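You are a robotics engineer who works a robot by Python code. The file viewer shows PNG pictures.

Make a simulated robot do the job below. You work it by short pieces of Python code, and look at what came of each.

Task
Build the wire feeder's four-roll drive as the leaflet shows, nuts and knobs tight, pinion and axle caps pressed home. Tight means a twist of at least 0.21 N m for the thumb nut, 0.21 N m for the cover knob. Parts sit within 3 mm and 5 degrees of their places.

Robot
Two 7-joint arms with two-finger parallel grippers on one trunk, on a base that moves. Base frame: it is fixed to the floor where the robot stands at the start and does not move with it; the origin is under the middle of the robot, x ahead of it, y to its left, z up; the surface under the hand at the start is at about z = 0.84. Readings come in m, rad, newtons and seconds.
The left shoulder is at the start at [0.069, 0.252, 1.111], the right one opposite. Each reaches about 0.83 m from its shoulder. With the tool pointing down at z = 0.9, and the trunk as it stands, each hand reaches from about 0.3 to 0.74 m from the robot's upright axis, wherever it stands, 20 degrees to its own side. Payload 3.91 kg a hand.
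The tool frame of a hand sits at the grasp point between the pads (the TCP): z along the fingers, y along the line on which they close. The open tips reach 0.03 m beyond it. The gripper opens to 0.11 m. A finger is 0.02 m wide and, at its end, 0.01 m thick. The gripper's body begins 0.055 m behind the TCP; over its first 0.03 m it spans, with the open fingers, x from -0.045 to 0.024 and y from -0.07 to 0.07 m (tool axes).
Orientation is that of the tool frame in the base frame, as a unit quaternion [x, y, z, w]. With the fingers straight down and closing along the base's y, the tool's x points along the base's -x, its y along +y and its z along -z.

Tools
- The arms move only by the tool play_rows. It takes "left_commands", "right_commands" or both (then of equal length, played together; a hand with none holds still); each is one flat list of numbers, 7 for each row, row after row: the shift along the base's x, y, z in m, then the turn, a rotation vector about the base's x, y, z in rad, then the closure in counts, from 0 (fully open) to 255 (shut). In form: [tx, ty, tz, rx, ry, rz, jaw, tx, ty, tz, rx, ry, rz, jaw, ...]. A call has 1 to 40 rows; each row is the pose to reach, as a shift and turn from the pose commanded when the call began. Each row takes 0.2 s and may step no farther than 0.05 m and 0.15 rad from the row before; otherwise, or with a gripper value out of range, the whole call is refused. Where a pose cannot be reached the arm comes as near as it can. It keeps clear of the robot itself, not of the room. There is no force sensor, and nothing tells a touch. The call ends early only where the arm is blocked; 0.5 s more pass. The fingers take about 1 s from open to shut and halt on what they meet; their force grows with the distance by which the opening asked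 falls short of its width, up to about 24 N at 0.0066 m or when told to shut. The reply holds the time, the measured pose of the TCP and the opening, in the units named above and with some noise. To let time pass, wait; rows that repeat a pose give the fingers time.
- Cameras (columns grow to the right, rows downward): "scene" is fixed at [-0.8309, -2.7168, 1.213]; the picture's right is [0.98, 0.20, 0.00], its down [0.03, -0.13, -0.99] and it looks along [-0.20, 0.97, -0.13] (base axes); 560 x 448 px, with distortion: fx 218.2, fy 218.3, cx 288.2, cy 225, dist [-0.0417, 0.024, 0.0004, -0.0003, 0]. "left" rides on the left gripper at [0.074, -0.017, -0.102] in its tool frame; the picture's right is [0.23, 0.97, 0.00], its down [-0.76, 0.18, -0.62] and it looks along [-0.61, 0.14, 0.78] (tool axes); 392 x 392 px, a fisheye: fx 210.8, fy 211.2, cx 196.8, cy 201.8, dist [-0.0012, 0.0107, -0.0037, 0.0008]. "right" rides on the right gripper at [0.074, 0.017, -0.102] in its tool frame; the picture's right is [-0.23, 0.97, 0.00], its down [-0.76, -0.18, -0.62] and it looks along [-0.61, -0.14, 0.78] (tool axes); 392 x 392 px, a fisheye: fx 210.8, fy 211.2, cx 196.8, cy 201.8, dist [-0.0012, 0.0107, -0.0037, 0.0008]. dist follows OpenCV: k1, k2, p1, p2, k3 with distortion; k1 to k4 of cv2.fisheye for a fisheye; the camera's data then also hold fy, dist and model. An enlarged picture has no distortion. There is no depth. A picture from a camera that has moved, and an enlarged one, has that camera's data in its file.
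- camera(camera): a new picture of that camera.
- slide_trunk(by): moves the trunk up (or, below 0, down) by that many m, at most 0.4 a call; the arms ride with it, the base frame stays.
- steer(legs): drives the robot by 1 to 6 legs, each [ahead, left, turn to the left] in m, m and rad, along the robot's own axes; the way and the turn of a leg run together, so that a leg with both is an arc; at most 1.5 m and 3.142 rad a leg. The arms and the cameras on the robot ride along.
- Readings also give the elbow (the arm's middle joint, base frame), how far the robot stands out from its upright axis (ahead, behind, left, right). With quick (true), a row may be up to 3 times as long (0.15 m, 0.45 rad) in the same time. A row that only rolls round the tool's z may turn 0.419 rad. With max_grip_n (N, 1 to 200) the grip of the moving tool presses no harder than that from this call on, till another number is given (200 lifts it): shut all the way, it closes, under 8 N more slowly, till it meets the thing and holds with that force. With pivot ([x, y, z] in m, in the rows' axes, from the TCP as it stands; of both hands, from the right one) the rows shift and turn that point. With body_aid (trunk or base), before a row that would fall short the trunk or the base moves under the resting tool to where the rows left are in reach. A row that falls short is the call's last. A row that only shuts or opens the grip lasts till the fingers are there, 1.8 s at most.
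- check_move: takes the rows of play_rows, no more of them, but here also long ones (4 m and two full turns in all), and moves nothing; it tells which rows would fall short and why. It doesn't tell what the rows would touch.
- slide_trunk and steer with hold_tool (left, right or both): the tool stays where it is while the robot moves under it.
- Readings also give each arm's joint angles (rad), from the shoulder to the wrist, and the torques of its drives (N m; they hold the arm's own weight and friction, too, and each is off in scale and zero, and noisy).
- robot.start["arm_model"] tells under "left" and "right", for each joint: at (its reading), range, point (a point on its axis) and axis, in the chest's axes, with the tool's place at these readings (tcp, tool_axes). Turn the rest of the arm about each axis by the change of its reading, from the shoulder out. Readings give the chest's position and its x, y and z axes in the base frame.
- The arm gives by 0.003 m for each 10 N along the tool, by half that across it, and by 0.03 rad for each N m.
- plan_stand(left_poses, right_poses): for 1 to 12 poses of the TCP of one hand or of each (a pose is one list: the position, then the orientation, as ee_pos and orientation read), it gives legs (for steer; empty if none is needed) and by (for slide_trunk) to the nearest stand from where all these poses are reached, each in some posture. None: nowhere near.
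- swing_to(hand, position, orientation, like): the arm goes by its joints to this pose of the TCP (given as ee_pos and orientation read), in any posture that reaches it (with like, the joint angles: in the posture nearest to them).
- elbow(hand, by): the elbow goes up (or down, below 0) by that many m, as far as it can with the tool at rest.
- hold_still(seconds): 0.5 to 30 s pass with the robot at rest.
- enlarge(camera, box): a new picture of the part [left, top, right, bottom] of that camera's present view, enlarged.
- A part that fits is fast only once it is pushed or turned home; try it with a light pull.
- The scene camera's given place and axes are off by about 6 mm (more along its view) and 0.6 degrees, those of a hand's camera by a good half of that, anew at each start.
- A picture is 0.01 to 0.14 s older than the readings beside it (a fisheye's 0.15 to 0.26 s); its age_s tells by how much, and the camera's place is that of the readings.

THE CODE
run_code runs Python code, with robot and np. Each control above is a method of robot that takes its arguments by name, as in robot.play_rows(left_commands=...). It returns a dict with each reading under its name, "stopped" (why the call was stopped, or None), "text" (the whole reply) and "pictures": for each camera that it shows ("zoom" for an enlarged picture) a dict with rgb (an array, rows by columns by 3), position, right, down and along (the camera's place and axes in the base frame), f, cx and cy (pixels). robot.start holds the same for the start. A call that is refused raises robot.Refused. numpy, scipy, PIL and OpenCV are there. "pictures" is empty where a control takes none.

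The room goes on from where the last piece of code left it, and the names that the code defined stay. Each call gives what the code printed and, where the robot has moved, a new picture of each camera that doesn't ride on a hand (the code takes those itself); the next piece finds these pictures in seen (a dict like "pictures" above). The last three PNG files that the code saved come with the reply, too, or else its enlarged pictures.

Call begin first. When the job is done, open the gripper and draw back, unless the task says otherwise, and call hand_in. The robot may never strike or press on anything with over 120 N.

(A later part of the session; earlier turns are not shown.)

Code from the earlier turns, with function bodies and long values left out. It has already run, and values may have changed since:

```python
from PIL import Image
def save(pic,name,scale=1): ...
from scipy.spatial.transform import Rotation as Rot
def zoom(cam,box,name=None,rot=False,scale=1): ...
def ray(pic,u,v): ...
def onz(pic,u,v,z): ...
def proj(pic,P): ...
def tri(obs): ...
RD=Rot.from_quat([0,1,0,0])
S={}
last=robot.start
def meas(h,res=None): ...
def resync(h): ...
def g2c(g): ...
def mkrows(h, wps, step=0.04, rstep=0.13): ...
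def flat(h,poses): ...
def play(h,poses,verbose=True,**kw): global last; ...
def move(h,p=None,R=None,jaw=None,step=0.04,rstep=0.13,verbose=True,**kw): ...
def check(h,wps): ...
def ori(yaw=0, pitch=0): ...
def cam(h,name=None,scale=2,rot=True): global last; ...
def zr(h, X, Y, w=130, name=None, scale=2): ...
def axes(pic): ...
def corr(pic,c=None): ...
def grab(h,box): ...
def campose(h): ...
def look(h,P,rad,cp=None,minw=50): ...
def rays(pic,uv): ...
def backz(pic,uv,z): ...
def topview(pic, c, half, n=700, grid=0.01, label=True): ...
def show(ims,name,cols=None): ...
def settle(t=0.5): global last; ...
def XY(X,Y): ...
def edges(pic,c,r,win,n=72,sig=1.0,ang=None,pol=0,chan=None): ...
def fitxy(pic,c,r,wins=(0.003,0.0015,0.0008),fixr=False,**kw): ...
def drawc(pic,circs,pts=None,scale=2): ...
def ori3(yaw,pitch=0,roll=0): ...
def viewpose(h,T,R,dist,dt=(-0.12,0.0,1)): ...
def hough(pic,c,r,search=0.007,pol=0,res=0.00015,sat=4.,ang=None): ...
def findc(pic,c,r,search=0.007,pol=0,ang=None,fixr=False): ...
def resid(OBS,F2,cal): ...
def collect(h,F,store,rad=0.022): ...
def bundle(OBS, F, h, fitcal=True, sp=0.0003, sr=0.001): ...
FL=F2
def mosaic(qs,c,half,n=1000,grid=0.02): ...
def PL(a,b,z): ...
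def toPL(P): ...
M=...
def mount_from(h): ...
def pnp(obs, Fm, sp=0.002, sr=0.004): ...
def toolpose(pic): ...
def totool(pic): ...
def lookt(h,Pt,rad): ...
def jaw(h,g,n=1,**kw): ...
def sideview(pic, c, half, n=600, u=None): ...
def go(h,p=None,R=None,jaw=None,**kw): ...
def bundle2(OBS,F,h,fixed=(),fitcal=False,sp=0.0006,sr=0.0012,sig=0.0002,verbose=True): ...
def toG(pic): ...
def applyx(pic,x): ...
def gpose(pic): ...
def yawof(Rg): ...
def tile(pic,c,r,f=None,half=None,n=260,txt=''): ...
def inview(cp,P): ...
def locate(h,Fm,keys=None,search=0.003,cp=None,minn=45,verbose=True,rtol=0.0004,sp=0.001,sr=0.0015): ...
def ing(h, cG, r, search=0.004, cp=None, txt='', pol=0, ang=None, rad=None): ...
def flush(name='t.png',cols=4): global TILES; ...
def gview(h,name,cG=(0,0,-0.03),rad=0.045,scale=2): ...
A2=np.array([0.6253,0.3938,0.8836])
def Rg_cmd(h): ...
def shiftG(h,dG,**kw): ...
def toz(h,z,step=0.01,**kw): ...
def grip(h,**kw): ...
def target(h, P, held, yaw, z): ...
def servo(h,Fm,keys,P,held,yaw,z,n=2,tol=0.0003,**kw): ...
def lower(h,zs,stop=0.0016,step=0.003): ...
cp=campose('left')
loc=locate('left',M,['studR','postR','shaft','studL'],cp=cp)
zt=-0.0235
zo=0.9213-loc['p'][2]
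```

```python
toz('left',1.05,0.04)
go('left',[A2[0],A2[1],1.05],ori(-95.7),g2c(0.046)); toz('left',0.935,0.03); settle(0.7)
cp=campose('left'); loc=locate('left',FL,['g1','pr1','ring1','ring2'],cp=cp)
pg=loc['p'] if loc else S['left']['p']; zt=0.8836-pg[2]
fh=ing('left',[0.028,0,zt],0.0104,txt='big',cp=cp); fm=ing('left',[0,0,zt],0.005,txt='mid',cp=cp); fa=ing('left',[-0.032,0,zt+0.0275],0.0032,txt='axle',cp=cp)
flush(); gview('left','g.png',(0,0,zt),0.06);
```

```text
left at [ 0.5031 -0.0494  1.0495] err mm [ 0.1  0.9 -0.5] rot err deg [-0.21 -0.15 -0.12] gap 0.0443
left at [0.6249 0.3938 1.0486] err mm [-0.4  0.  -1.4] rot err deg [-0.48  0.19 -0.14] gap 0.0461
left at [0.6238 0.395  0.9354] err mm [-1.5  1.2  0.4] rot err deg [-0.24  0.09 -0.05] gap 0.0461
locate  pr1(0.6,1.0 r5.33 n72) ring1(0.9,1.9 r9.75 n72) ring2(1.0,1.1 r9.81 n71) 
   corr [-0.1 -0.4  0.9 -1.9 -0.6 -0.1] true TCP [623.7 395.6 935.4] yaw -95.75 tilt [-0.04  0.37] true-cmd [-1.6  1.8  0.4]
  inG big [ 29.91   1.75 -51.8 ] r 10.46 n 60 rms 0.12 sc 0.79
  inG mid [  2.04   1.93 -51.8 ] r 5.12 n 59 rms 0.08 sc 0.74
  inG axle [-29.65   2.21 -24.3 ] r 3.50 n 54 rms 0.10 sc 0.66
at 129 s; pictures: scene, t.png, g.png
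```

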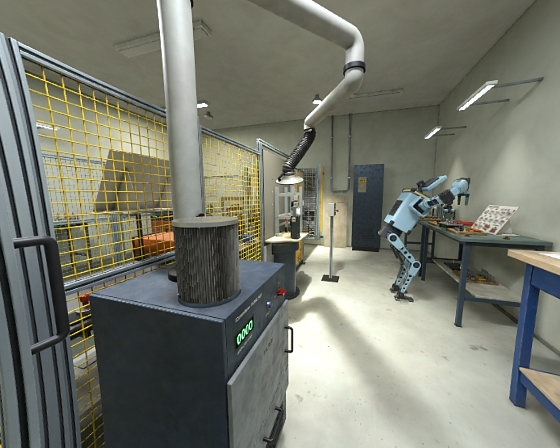

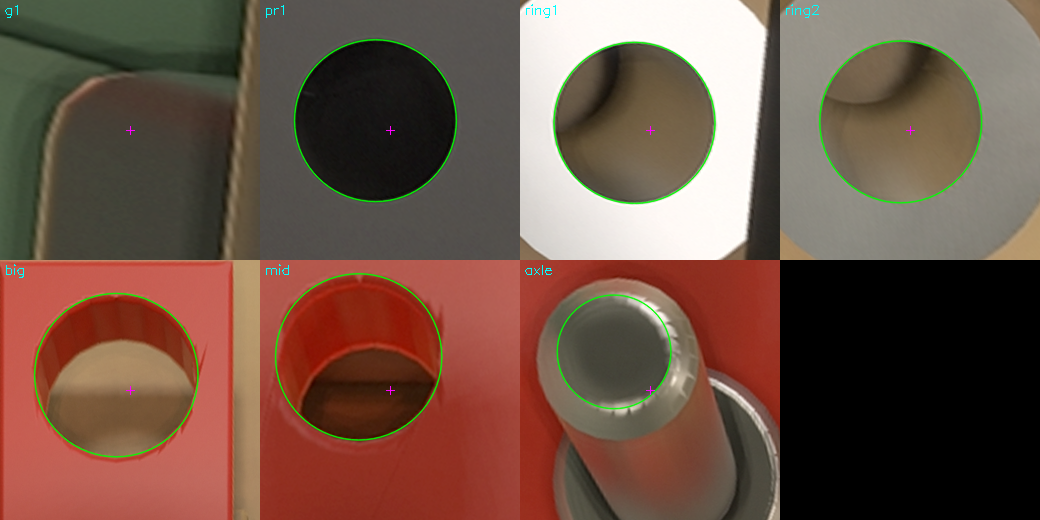

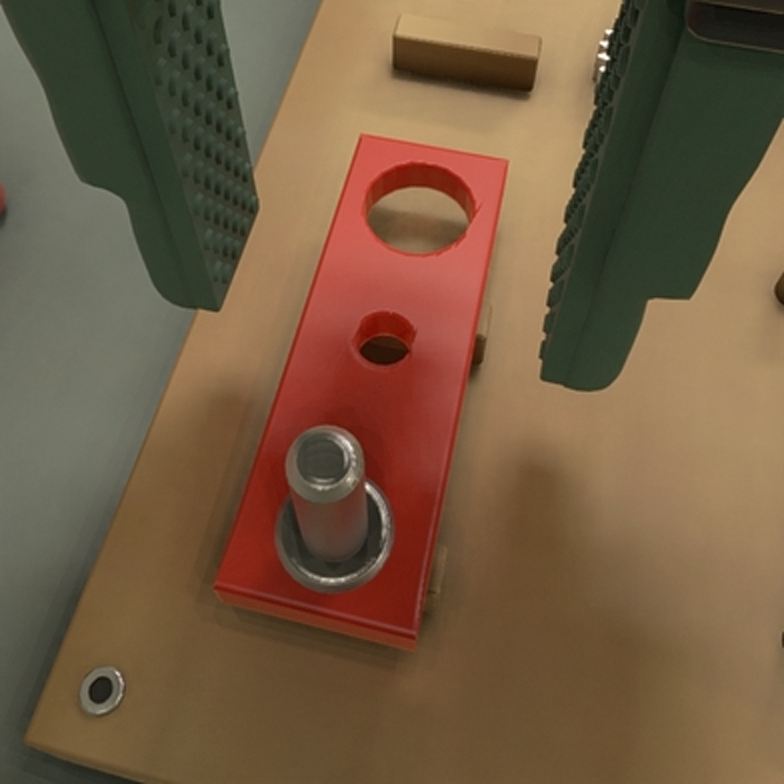

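```python
shiftG('left',[0.0015,0.0015,0]); toz('left',0.9066); grip('left'); toz('left',0.935); settle()
zt=-0.0235; cp=campose('left')
fh=ing('left',[0.028,0,zt],0.0104,txt='big',cp=cp); fm=ing('left',[0,0,zt],0.005,txt='mid',cp=cp); fa=ing('left',[-0.032,0,zt+0.0275],0.0032,txt='axle',cp=cp)
assert 0.028<last['left_finger_gap']<0.031
held=fm['c'][:2]; d=M['outL'][0]-M['midL'][0]; yw=np.degrees(np.arctan2(d[1],d[0]))+0.3; print(yw)
toz('left',1.05,0.04)
go('left',[0.56,0.23,1.05],ori(-20))
go('left',target('left',M['midL'][0],held,yw,1.05),ori(yw))
toz('left',0.96,0.02)
loc=servo('left',M,['studL','studR','postL','postR','shaft'],M['midL'][0],held,yw,0.96,n=1)
flush(cols=6); gview('left','g.png',(0,0,-0.04),0.07);
```

```text
left at [0.6261 0.3923 0.9359] err mm [-0.5  0.1  0.9] rot err deg [-0.07  0.25 -0.05] gap 0.0461
left at [0.6261 0.3934 0.9069] err mm [-0.5  1.2  0.3] rot err deg [-0.23  0.25  0.02] gap 0.0461
gripped, gap 0.0296
left at [0.6265 0.3929 0.935 ] err mm [-0.1  0.7  0. ] rot err deg [-0.23  0.25 -0.05] gap 0.0296
  inG big [ 27.89   0.1  -23.5 ] r 10.42 n 61 rms 0.13 sc 0.82
  inG mid [ -0.23   0.29 -23.5 ] r 4.88 n 65 rms 0.04 sc 0.63
  inG axle [-31.37   0.61   4.  ] r 3.54 n 49 rms 0.08 sc 0.66
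51.835917412069136
left at [0.626  0.3924 1.0485] err mm [-0.6  0.2 -1.5] rot err deg [-0.07  0.25  0.02] gap 0.0296
left at [0.5585 0.2307 1.0499] err mm [-1.5  0.7 -0.1] rot err deg [-0.29 -0.3  -0.28] gap 0.0296
left at [0.5092 0.0714 1.0499] err mm [-0.9  0.6 -0.1] rot err deg [ 0.05 -0.36 -0.24] gap 0.0296
left at [0.509  0.0723 0.9604] err mm [-1.1  1.5  0.4] rot err deg [ 0.05 -0.36 -0.29] gap 0.0296
locate  studL(-0.1,0.5 r3.10 n61) shaft(0.2,-0.1 r3.22 n58) 
   corr [-0.4 -0.  -1.4 -0.5  1.1 -3.7] true TCP [510.3  72.5 959.9] yaw 51.35 tilt [-0.15 -0.1 ] true-cmd [ 0.2  1.6 -0.1]
   need mm [-0.18 -1.62  0.14] yaw 0.49
locate  studL(0.1,1.0 r3.05 n61) shaft(0.6,0.8 r3.18 n56) 
   corr [-0.3 -1.  -0.1 -0.8  1.4 -4. ] true TCP [510.8  70.4 960.1] yaw 51.85 tilt [-0.25 -0.14] true-cmd [ 0.8  1.2 -0. ]
   need mm [-0.67  0.44 -0.11] yaw -0.01
at 143 s; pictures: scene, t.png, g.png
```

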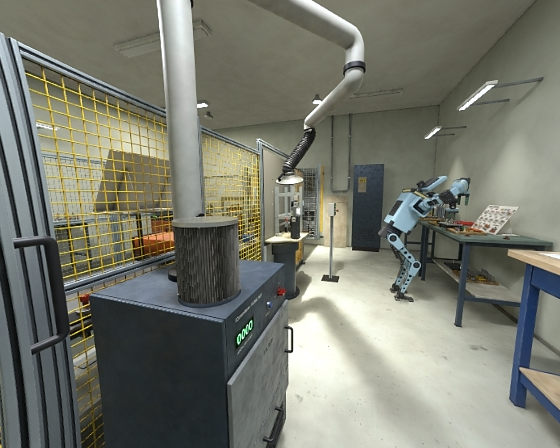

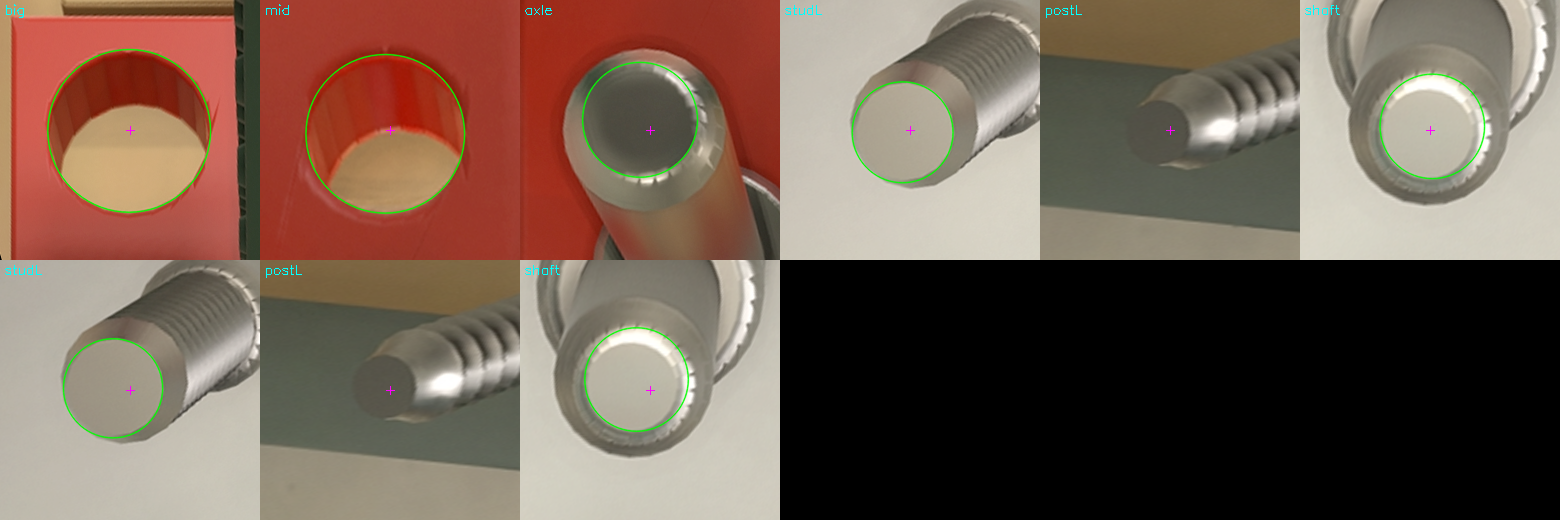

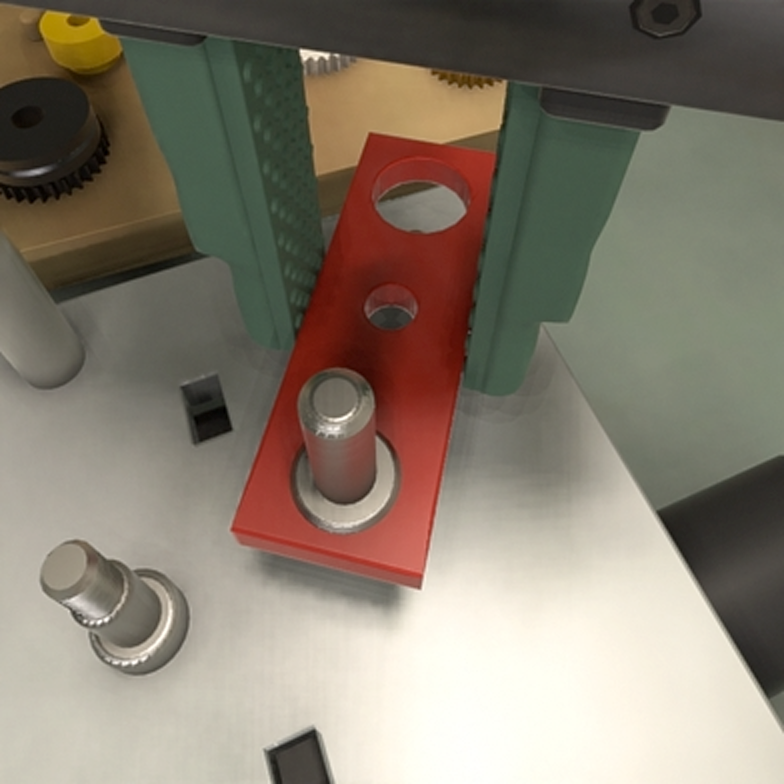

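```python
go('left',S['left']['p']+[-0.0004,0.0002,0])
ok=lower('left',[0.950,0.945,0.942,0.938,0.934])
settle(); gview('left','g.png',(0,0,-0.025),0.055);
zt=-0.0235; cp=campose('left'); fh=ing('left',[0.0278,0,zt],0.0104,txt='big',cp=cp); flush()
```

```text
left at [0.509  0.07   0.9603] err mm [-0.6  0.6  0.2] rot err deg [ 0.05 -0.36 -0.37] gap 0.0296
  z 950.0  derr [-0.5  0.8  0.9] rot [ 0.  -0.4 -0.4] gap 0.0296 tq [20.0, -0.78, 7.7, -1.93, 0.25, 0.12, -0.08]
  z 945.0  derr [0.1 0.6 0. ] rot [ 0.2 -0.4 -0.4] gap 0.0296 tq [19.69, -0.42, 7.68, -1.36, 0.26, -0.07, 0.07]
  z 942.0  derr [-0.7  1.7 -0.4] rot [ 0.  -0.4 -0.4] gap 0.0296 tq [20.47, -1.07, 7.71, -1.52, 0.36, 0.02, -0.01]
  z 938.0  derr [ 0.  -0.2  0.2] rot [ 0.  -0.4 -0.4] gap 0.0296 tq [20.01, -0.8, 7.95, -1.34, 0.22, -0.01, 0.05]
  z 934.0  derr [ 0.4  0.7 -0.9] rot [ 0.  -0.4 -0.4] gap 0.0296 tq [20.73, -0.6, 8.49, -0.76, 0.27, 0.03, -0.02]
  inG big [ 27.7    0.24 -23.5 ] r 10.18 n 56 rms 0.08 sc 0.57
at 147 s; pictures: scene, g.png, t.png
```

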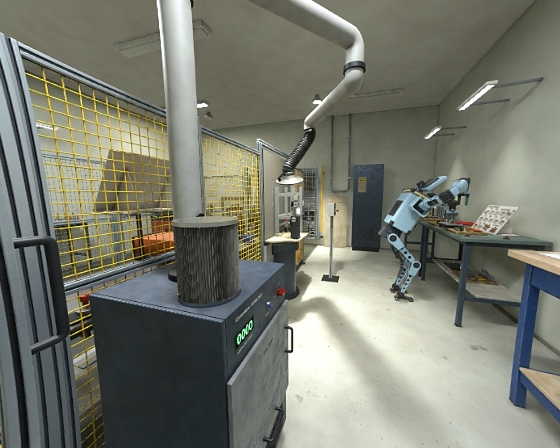

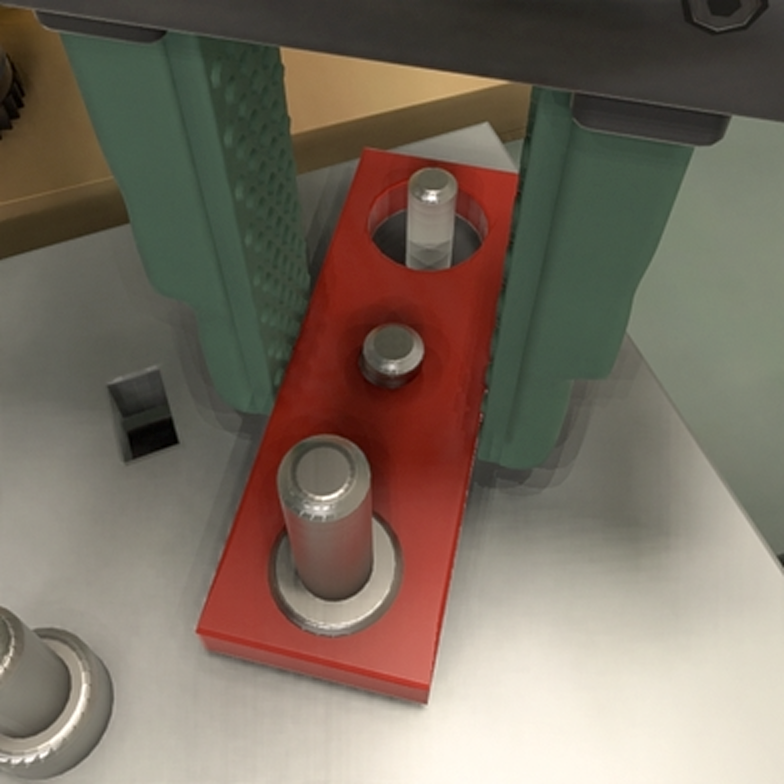

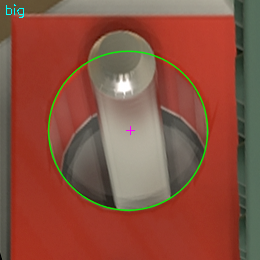

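```python
lower('left',[0.932,0.9305,0.9297])
jaw('left',0.044,2); toz('left',0.975,0.02); settle(); im1=gview('left',None,(0,0,-0.065),0.07,1)
toz('left',1.05,0.04)
def pick_round(h,P,r,yaw,gap,depth,Fm=None,keys=None,lift=0.035,zsafe=1.05,pol=1,hover=0.012,dogrip=True,**kw):
    P=np.array(P,float)
    go(h,[P[0],P[1],max(zsafe,P[2]+0.03+hover)],ori(yaw),g2c(gap),verbose=False); toz(h,P[2]+0.03+hover,0.03,verbose=False); settle(0.7)
    cp=campose(h); loc=locate(h,Fm,keys,cp=cp) if Fm else None
    ztrue=loc['p'][2] if loc else (S[h]['p'][2]+gpose(cp)[0][2])/2
    f=ing(h,[0,0,P[2]-ztrue],r,0.005,cp=cp,txt='hover',pol=pol)
    assert f and f['n']>45 and abs(f['r']-r)<0.0005
    dz=S[h]['p'][2]-ztrue
    shiftG(h,[f['c'][0],f['c'][1],0],verbose=False); toz(h,P[2]-depth+0.03+dz,0.008)
    zt=-0.03+depth; settle(0.5)
    f=ing(h,[0,0,zt],r,0.003,txt='down',pol=pol)
    if not dogrip: return f
    if np.hypot(*f['c'][:2])>0.0007: shiftG(h,[f['c'][0],f['c'][1],0],verbose=False)
    grip(h,**kw); toz(h,S[h]['p'][2]+lift,0.008); settle(0.5)
    f=ing(h,[0,0,zt],r,0.003,txt='held',pol=pol)
    return f
f=pick_round('left',FL['y1'][0],FL['y1'][1],0,0.042,0.010,FL,['y1','y2','ring1','g2'])
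fo=ing('left',[0,0,-0.02],0.014,0.002,txt='outer')
flush(); show([im1,gview('left',None,(0,0,-0.025),0.04,1)],'g.png')
```

```text
z 932.0  derr [ 1.   0.6 -0.2] rot [ 0.  -0.4 -0.4] gap 0.0296 tq [20.16, -1.09, 8.09, -1.33, 0.29, 0.07, -0.06]
  z 930.5  derr [-0.1 -0.8  0.8] rot [ 0.  -0.4 -0.4] gap 0.0296 tq [20.49, -1.07, 7.92, -1.61, 0.32, 0.02, 0.01]
  z 929.7  derr [-0.1 -0.9  1.5] rot [ 0.2 -0.4 -0.4] gap 0.0296 tq [18.65, -1.44, 7.27, -1.76, 0.25, 0.1, -0.09]
left at [0.5082 0.0708 0.9301] err mm [-1.4  1.4  0.4] rot err deg [ 0.2  -0.41 -0.37] gap 0.0444
left at [0.5093 0.0693 0.975 ] err mm [-0.3 -0.1  0. ] rot err deg [ 0.05 -0.36 -0.37] gap 0.0445
left at [0.5083 0.0714 1.0506] err mm [-1.3  2.   0.6] rot err deg [ 0.05 -0.36 -0.37] gap 0.0445
locate  y2(0.0,0.6 r4.37 n72) 
   corr [ 0.1 -0.3 -0.4 -0.2  0.  -0. ] true TCP [470.5 263.2 925. ] yaw -0.02 tilt [-0.58  0.07] true-cmd [-0.6  1.5 -0.3]
Traceback (most recent call last):
  File "code41", line 21, in <module>
    f=pick_round('left',FL['y1'][0],FL['y1'][1],0,0.042,0.010,FL,['y1','y2','ring1','g2'])
  File "code41", line 11, in pick_round
    assert f and f['n']>45 and abs(f['r']-r)<0.0005
           ^^^^^^^^^^^^^^^^^^^^^^^^^^^^^^^^^^^^^^^^
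AssertionError
at 156 s; pictures: scene, 645_zoom.png, 646_zoom.png, 647_zoom.png
```

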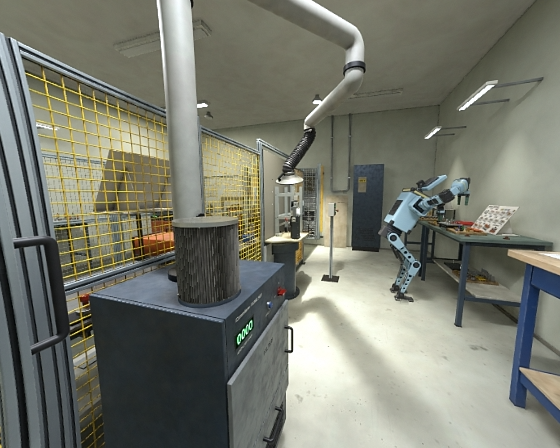

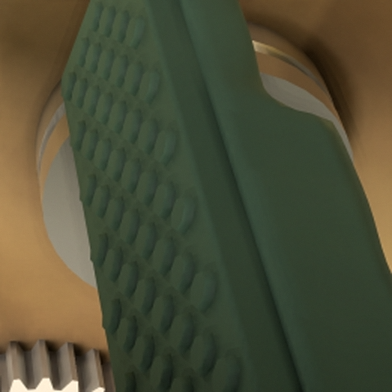

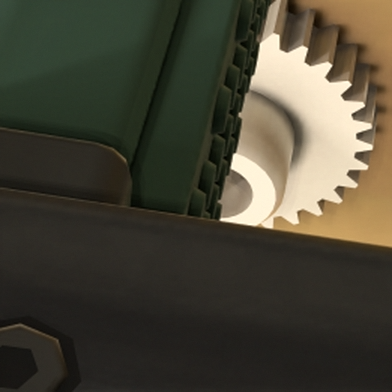

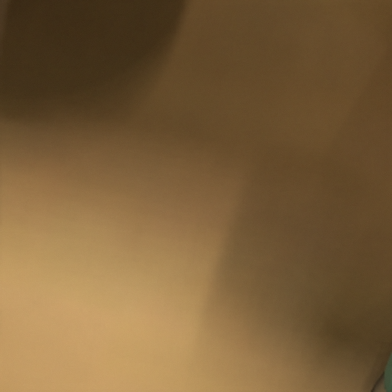

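```python
flush(); cam('left','l.png'); gview('left','g.png',(0,0,-0.04),0.05);
```

```text
at 156 s; pictures: t.png, l.png, g.png
```

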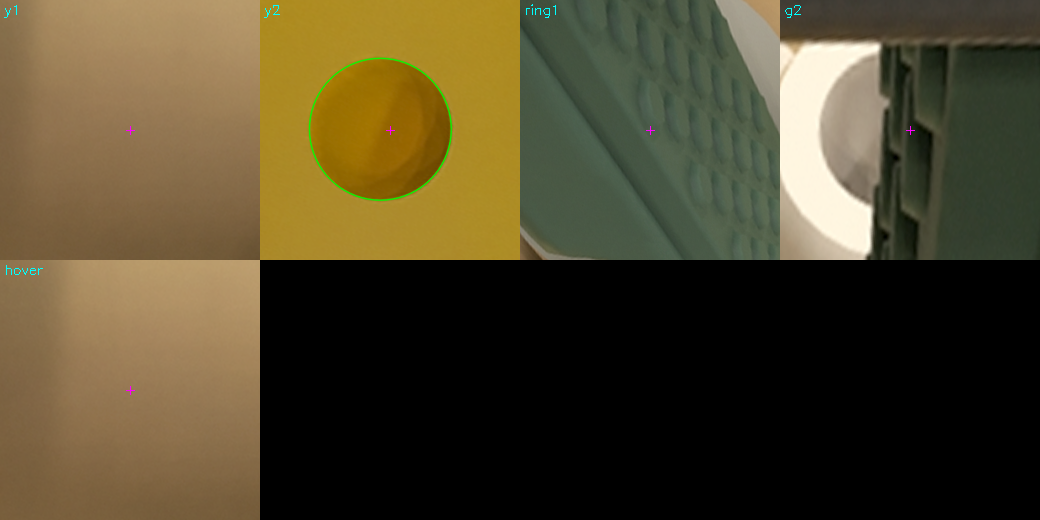

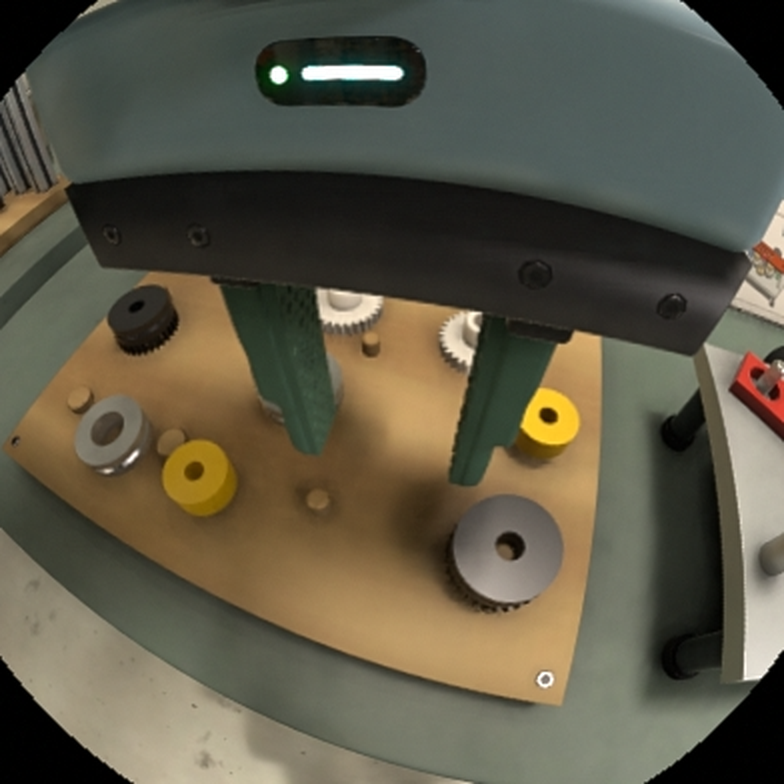

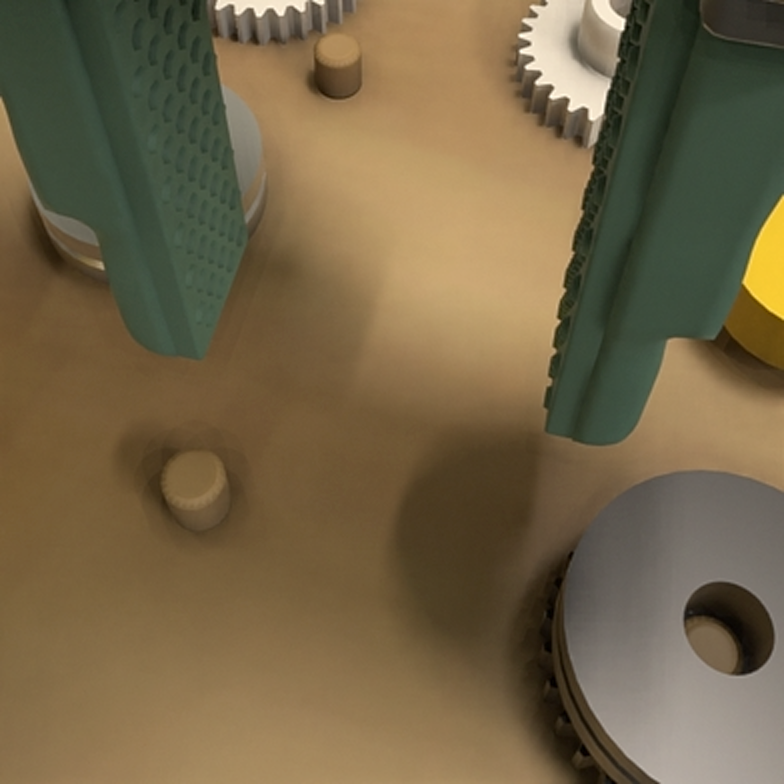

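```python
p=cam('left'); p=dict(p); p['hand']='left'; p=corr(p); print('bush now',onz(p,*XY(548,415),0.8832),'pr2',onz(p,*XY(510,546),0.8835))
Image.fromarray(im1).save('b.png')
toz('left',1.05,0.03); go('left',[0.56,0.28,1.05],RD,0); settle(1.0)
cam('left','l.png'); cp=campose('left')
qs=[look('left',np.array([0.53,0.31,0.88])+[dx,dy,0],0.09,cp) for dx in (0.06,-0.06) for dy in (0.08,-0.08)]
show([mosaic(qs,np.array([0.53,0.31,0.883]),0.17,1000)],'a.png')
```

```text
bush now [0.5046 0.2045 0.8832] pr2 [0.4466 0.2164 0.8835]
left at [0.4718 0.2622 1.0503] err mm [0.7 0.5 0.3] rot err deg [-0.23 -0.34 -0.11] gap 0.0427
left at [0.5607 0.2821 1.0506] err mm [0.7 2.1 0.6] rot err deg [-0.23 -0.11  0.  ] gap 0.1096
at 160 s; pictures: scene, b.png, l.png, a.png
```

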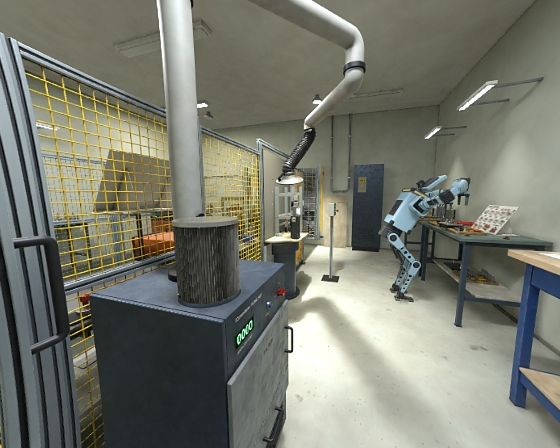

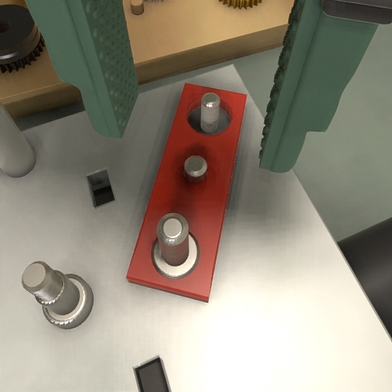

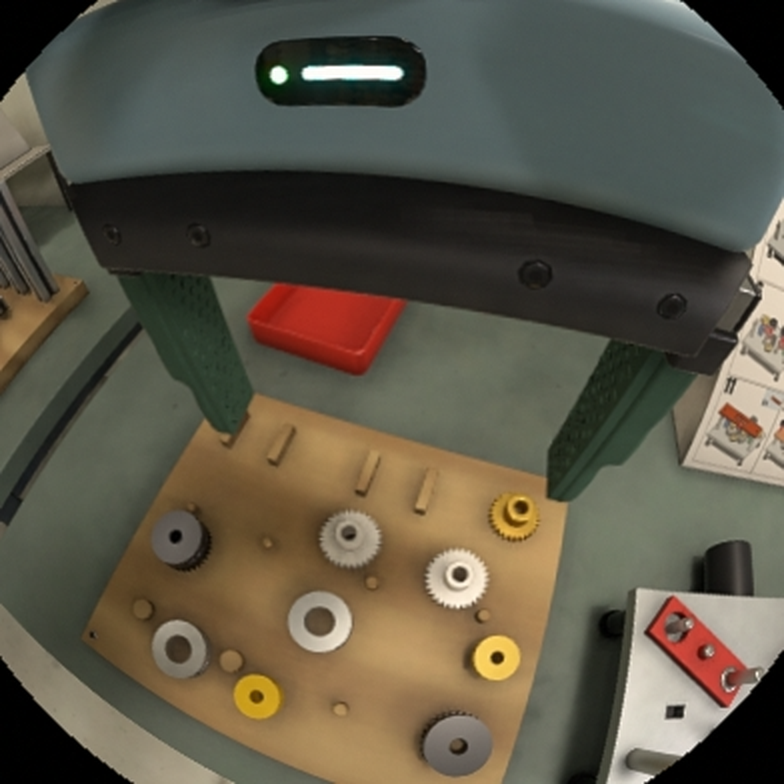

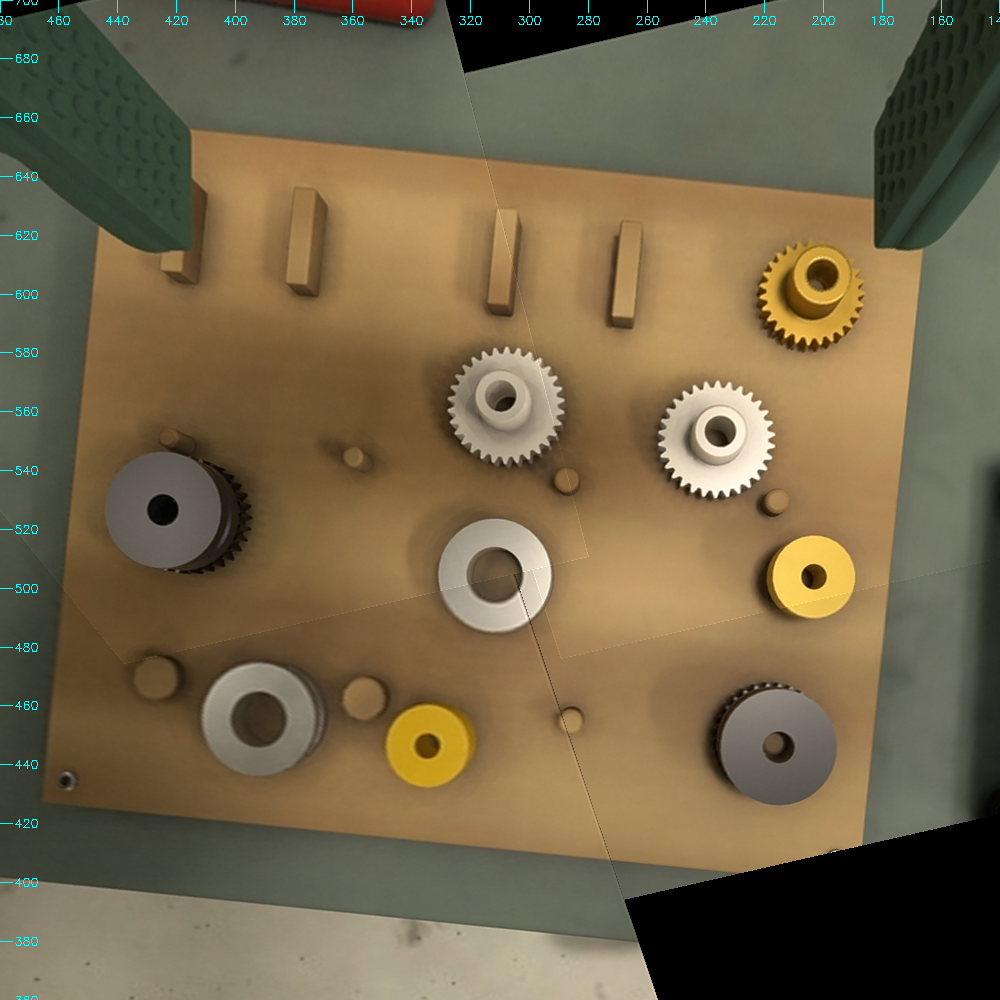

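```python
FL['y1'][0]=np.array([0.5042,0.2035,0.8832]); FL['pr2']=[np.array([0.446,0.2155,0.8835]),0.00535]
f=pick_round('left',FL['y1'][0],FL['y1'][1],0,0.042,0.010,FL,['y2','ring1','g1','g2'])
fo=ing('left',[0,0,-0.02],0.014,0.002,txt='outer')
flush(); gview('left','g.png',(0,0,-0.025),0.04);
```

```text
locate  y2(0.3,-0.9 r4.31 n68) ring1(0.0,-0.8 r9.81 n72) g2(-0.4,-0.5 r5.32 n72) 
   corr [-0.3  0.2  0.7 -0.2 -0.4  0.9] true TCP [504.3 204.8 925.3] yaw 0.06 tilt [-0.13 -0.2 ] true-cmd [0.1 1.3 0.1]
  inG hover [  0.    -1.3  -42.13] r 4.35 n 62 rms 0.05 sc 0.47
left at [0.5047 0.2017 0.902 ] err mm [ 0.5 -0.5 -1.1] rot err deg [0.11 0.   0.  ] gap 0.0417
  inG down [ -0.08   0.58 -20.  ] r 4.36 n 65 rms 0.04 sc 0.52
gripped, gap 0.0268
left at [0.5038 0.2036 0.9392] err mm [-0.4  1.4  1.1] rot err deg [0.11 0.   0.  ] gap 0.0268
  inG held [ -0.12   0.3  -20.  ] r 4.36 n 72 rms 0.04 sc 0.70
  inG outer [ -0.13   0.3  -20.  ] r 13.91 n 61 rms 0.06 sc 0.66
at 168 s; pictures: scene, t.png, g.png
```

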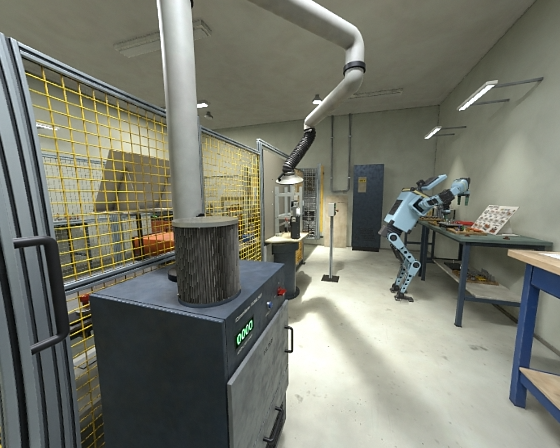

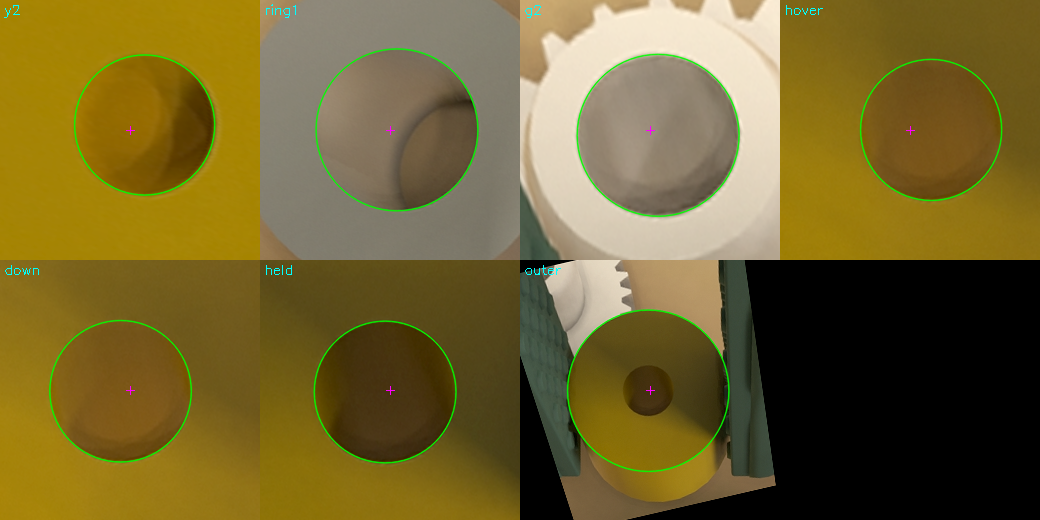

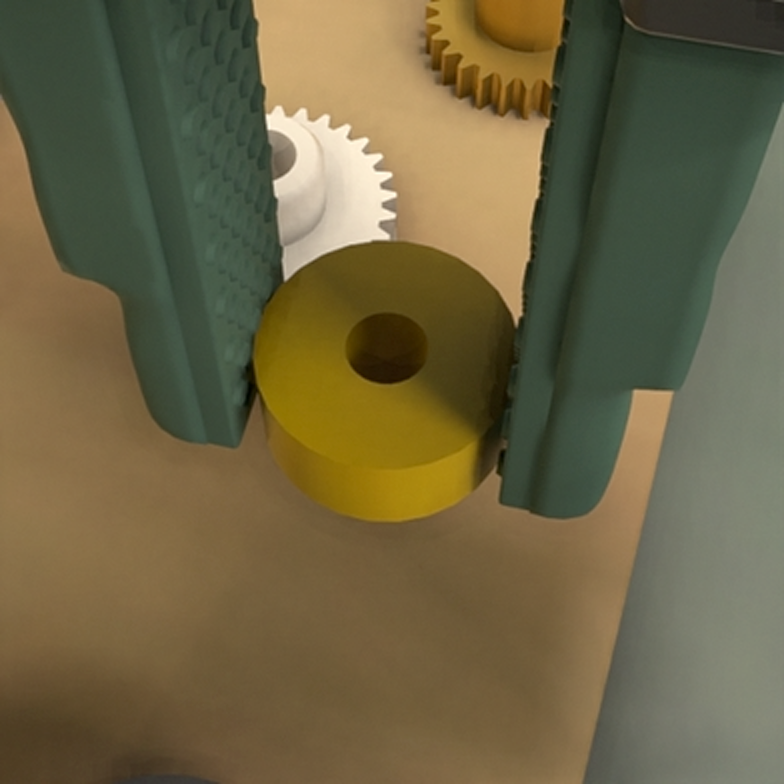

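```python
held=f['c'][:2]; yw=51.4
toz('left',1.06,0.04)
go('left',target('left',M['outL'][0],held,yw,1.06),ori(yw))
toz('left',0.968,0.02)
loc=servo('left',M,['studL','studR','postL','midL'],M['outL'][0],held,yw,0.968,n=1,rtol=0.0002)
flush(cols=6); gview('left','g.png',(-0.01,0,-0.045),0.06);
```

```text
left at [0.5029 0.204  1.0591] err mm [-1.3  1.8 -0.9] rot err deg [0.11 0.   0.  ] gap 0.0268
left at [0.5258 0.095  1.0603] err mm [-1.8  2.2  0.3] rot err deg [ 0.36  0.05 -0.32] gap 0.0268
left at [0.5276 0.0936 0.9682] err mm [0.  0.8 0.2] rot err deg [ 0.2  -0.16 -0.06] gap 0.0268
locate  studL(-0.6,-0.4 r3.10 n61) postL(-0.2,-0.8 r1.96 n64) midL(-0.6,-0.5 r2.39 n66) 
   corr [0.7 0.3 0.4 0.8 0.2 1.1] true TCP [528.2  94.1 967.8] yaw 51.51 tilt [ 0.02 -0.36] true-cmd [ 0.6  1.4 -0.2]
   need mm [-0.65 -1.36  0.16] yaw -0.11
locate  studL(-0.7,0.2 r3.11 n59) postL(-0.4,0.0 r1.96 n64) midL(-0.5,-0.0 r2.38 n63) 
   corr [ 0.7 -0.2  0.1  0.9  0.3  2.2] true TCP [527.4  92.9 967.8] yaw 51.52 tilt [ 0.03 -0.38] true-cmd [ 0.5  1.5 -0.4]
   need mm [ 0.14 -0.15  0.21] yaw -0.12
at 175 s; pictures: scene, t.png, g.png
```

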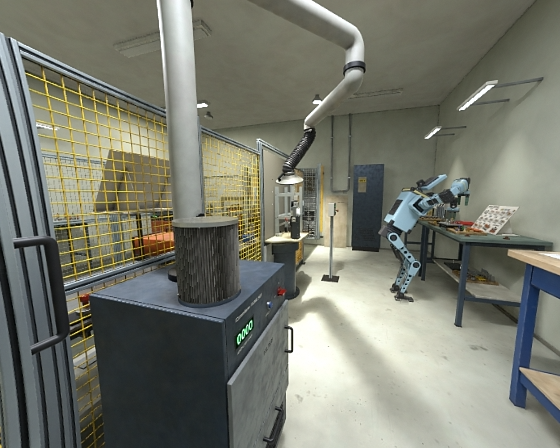

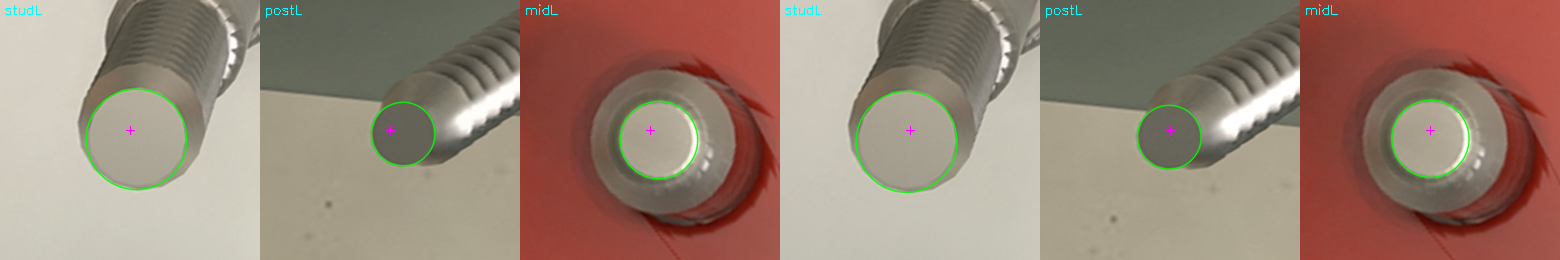

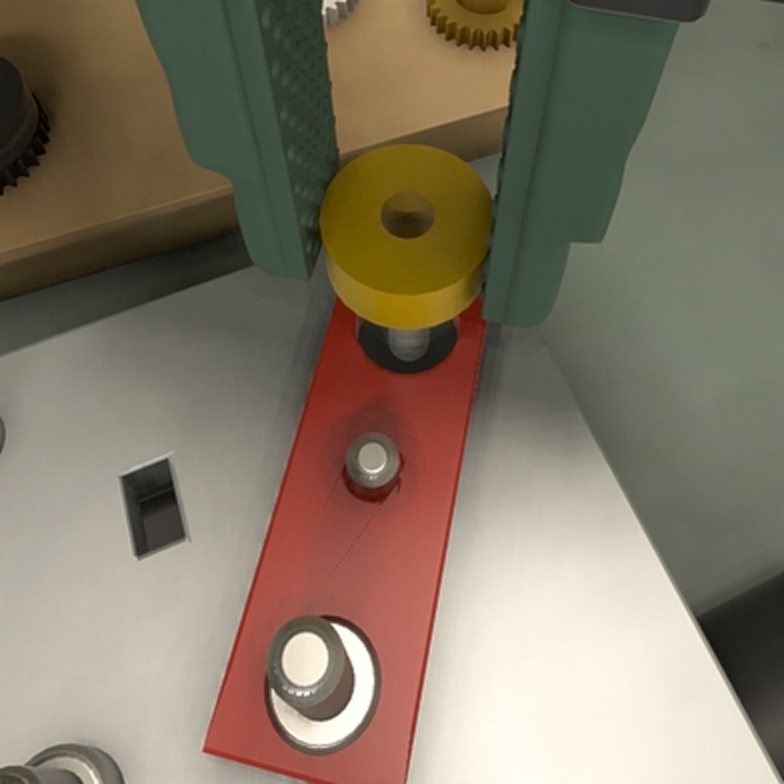

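```python
ok=lower('left',[0.961,0.957,0.951,0.947,0.944,0.941,0.9395,0.9385],stop=0.002)
settle(); ing('left',[0,0,-0.02],0.00435,0.003,txt='held'); ing('left',[0,0,-0.02],0.0139,0.003,txt='outer')
loc=locate('left',M,['studL','postL','midL'],rtol=0.0002)
flush(cols=6); gview('left','g.png',(0,0,-0.025),0.04);
```

```text
z 961.0  derr [ 0.2 -1.2  1.5] rot [ 0.2 -0.2  0. ] gap 0.0268 tq [20.15, -0.33, 7.53, -1.31, 0.24, 0.11, -0.02]
  z 957.0  derr [-1.  -0.8  2.7] rot [ 0.2 -0.2  0. ] gap 0.0268 tq [20.09, -0.41, 7.44, -1.74, 0.25, 0.07, -0.07]
  contact
  inG held [ -0.11   0.3  -20.  ] r 4.37 n 66 rms 0.02 sc 0.63
  inG outer [ -0.09   0.33 -20.  ] r 13.93 n 67 rms 0.05 sc 0.76
locate  studL(0.3,0.6 r3.07 n58) postL(0.5,0.5 r1.97 n62) midL(0.5,0.5 r2.36 n68) 
   corr [-0.3 -0.6 -0.   0.4  0.7  0.8] true TCP [527.6  92.9 957.6] yaw 51.50 tilt [ 0.   -0.32] true-cmd [0.7 1.5 0.6]
at 177 s; pictures: scene, t.png, g.png
```

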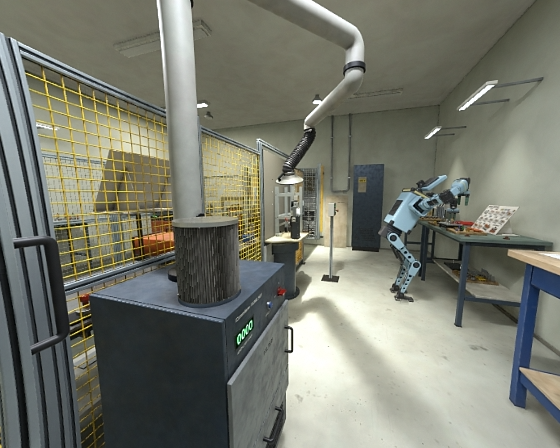

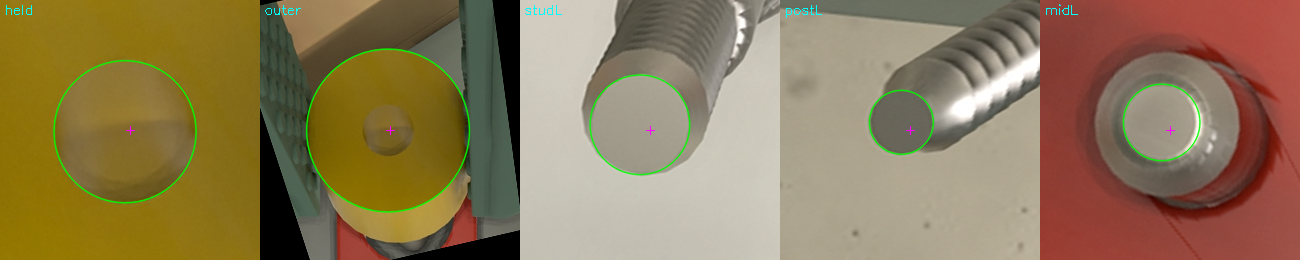

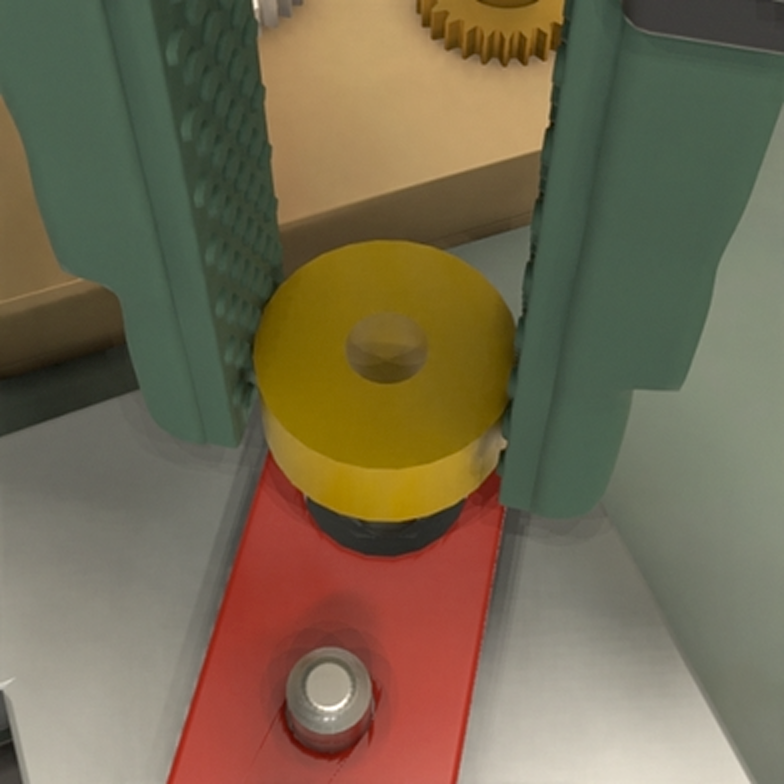

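```python
AM=robot.start['arm_model']
def jac(h,res=None):
    res=res or last; m=AM[h]; dq=np.array(res[h+'_joint angles'])-np.array(m['at'])
    pts=np.array(m['point'],float); ax=np.array(m['axis'],float); tcp=np.array(m['tcp'],float)
    for i in range(7):
        Rr=Rot.from_rotvec(ax[i]/np.linalg.norm(ax[i])*dq[i]); o=pts[i].copy()
        pts[i+1:]=Rr.apply(pts[i+1:]-o)+o if i<6 else pts[i+1:]
        if i<6: ax[i+1:]=Rr.apply(ax[i+1:])
        tcp=Rr.apply(tcp-o)+o
    C=np.array(res['chest axes']).T; c0=np.array(res['chest position'])
    pts=pts@C.T+c0; ax=ax@C.T; tcp=C@tcp+c0
    return np.vstack([np.cross(ax,tcp-pts).T,ax.T]),tcp
TW=np.array([0.35,0.4,0.25,0.25,0.05,0.05,0.05])
def tq(h): return np.array(last[h+'_joint torques'])
def force(h,t0,t1=None):
    # force of the world on the tool (base axes), from the change of the drive torques
    J,tcp=jac(h); dt=(tq(h) if t1 is None else t1)-t0
    A=np.vstack([J.T/TW[:,None],np.diag([1/30,1/30,1/60,1/0.3,1/0.3,1/0.3])]); b=np.r_[-dt/TW,np.zeros(6)]
    return np.linalg.lstsq(A,b,rcond=None)[0]
def tqavg(h,n=4):
    T=[]
    for i in range(n): settle(0.5); T.append(tq(h))
    return np.mean(T,0)
def lower(h,zs,fmax=5.,step=0.003,t0=None):
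    if t0 is None: t0=tqavg(h,3)
    for z in zs:
        p=S[h]['p'].copy(); p[2]=z; move(h,p,step=step,verbose=False)
        t1=tq(h); settle(0.5); t1=(t1+tq(h))/2
        e=meas(h)[0]-S[h]['p']; Fw=force(h,t0,t1)
        print('  z %.1f  err'%(z*1000),np.round(e*1000,1),'F',np.round(Fw[:3],1),'gap',last[h+'_finger_gap'])
        if last['stopped'] or Fw[2]>fmax: print('  contact'); return False
    return True
print(jac('left')[1],meas('left')[0])
ok=lower('left',[0.951,0.947,0.944,0.941,0.9395,0.9385,0.9375])
ing('left',[0,0,-0.02],0.00435,0.003,txt='held')
loc=locate('left',M,['studL','postL','midL'],rtol=0.0002)
flush(cols=6); gview('left','g.png',(0,0,-0.025),0.04);
```

```text
[0.5264 0.093  0.9568] [0.5268 0.0928 0.9567]
  z 951.0  err [0.6 0.8 0.8] F [ 1.2 -1.3  0.1] gap 0.0268
  z 947.0  err [0.5 0.8 0.7] F [ 0.3 -0.6  0.3] gap 0.0268
  z 944.0  err [0.6 1.5 0. ] F [ 1.2 -0.6 -0.6] gap 0.0268
  z 941.0  err [-0.6  1.6  1.1] F [ 1.  -0.8  0. ] gap 0.0268
  z 939.5  err [0.6 1.8 0.1] F [ 0.6 -0.5  0.6] gap 0.0268
  z 938.5  err [-0.6  1.   1. ] F [ 1.4 -0.2  2.5] gap 0.0268
  z 937.5  err [-0.6  1.   2. ] F [0.5 0.2 5.4] gap 0.0268
  contact
  inG held [ -0.06   0.26 -20.  ] r 4.41 n 59 rms 0.09 sc 0.76
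locate  studL(0.4,-0.0 r3.02 n56) postL(0.5,0.4 r1.99 n62) midL(0.7,-0.0 r2.28 n70) 
   corr [-0.6  0.  -0.4  0.8  0.3  1.1] true TCP [526.9  92.7 939.8] yaw 51.45 tilt [ 0.01 -0.26] true-cmd [0.  1.2 2.3]
at 186 s; pictures: scene, t.png, g.png
```

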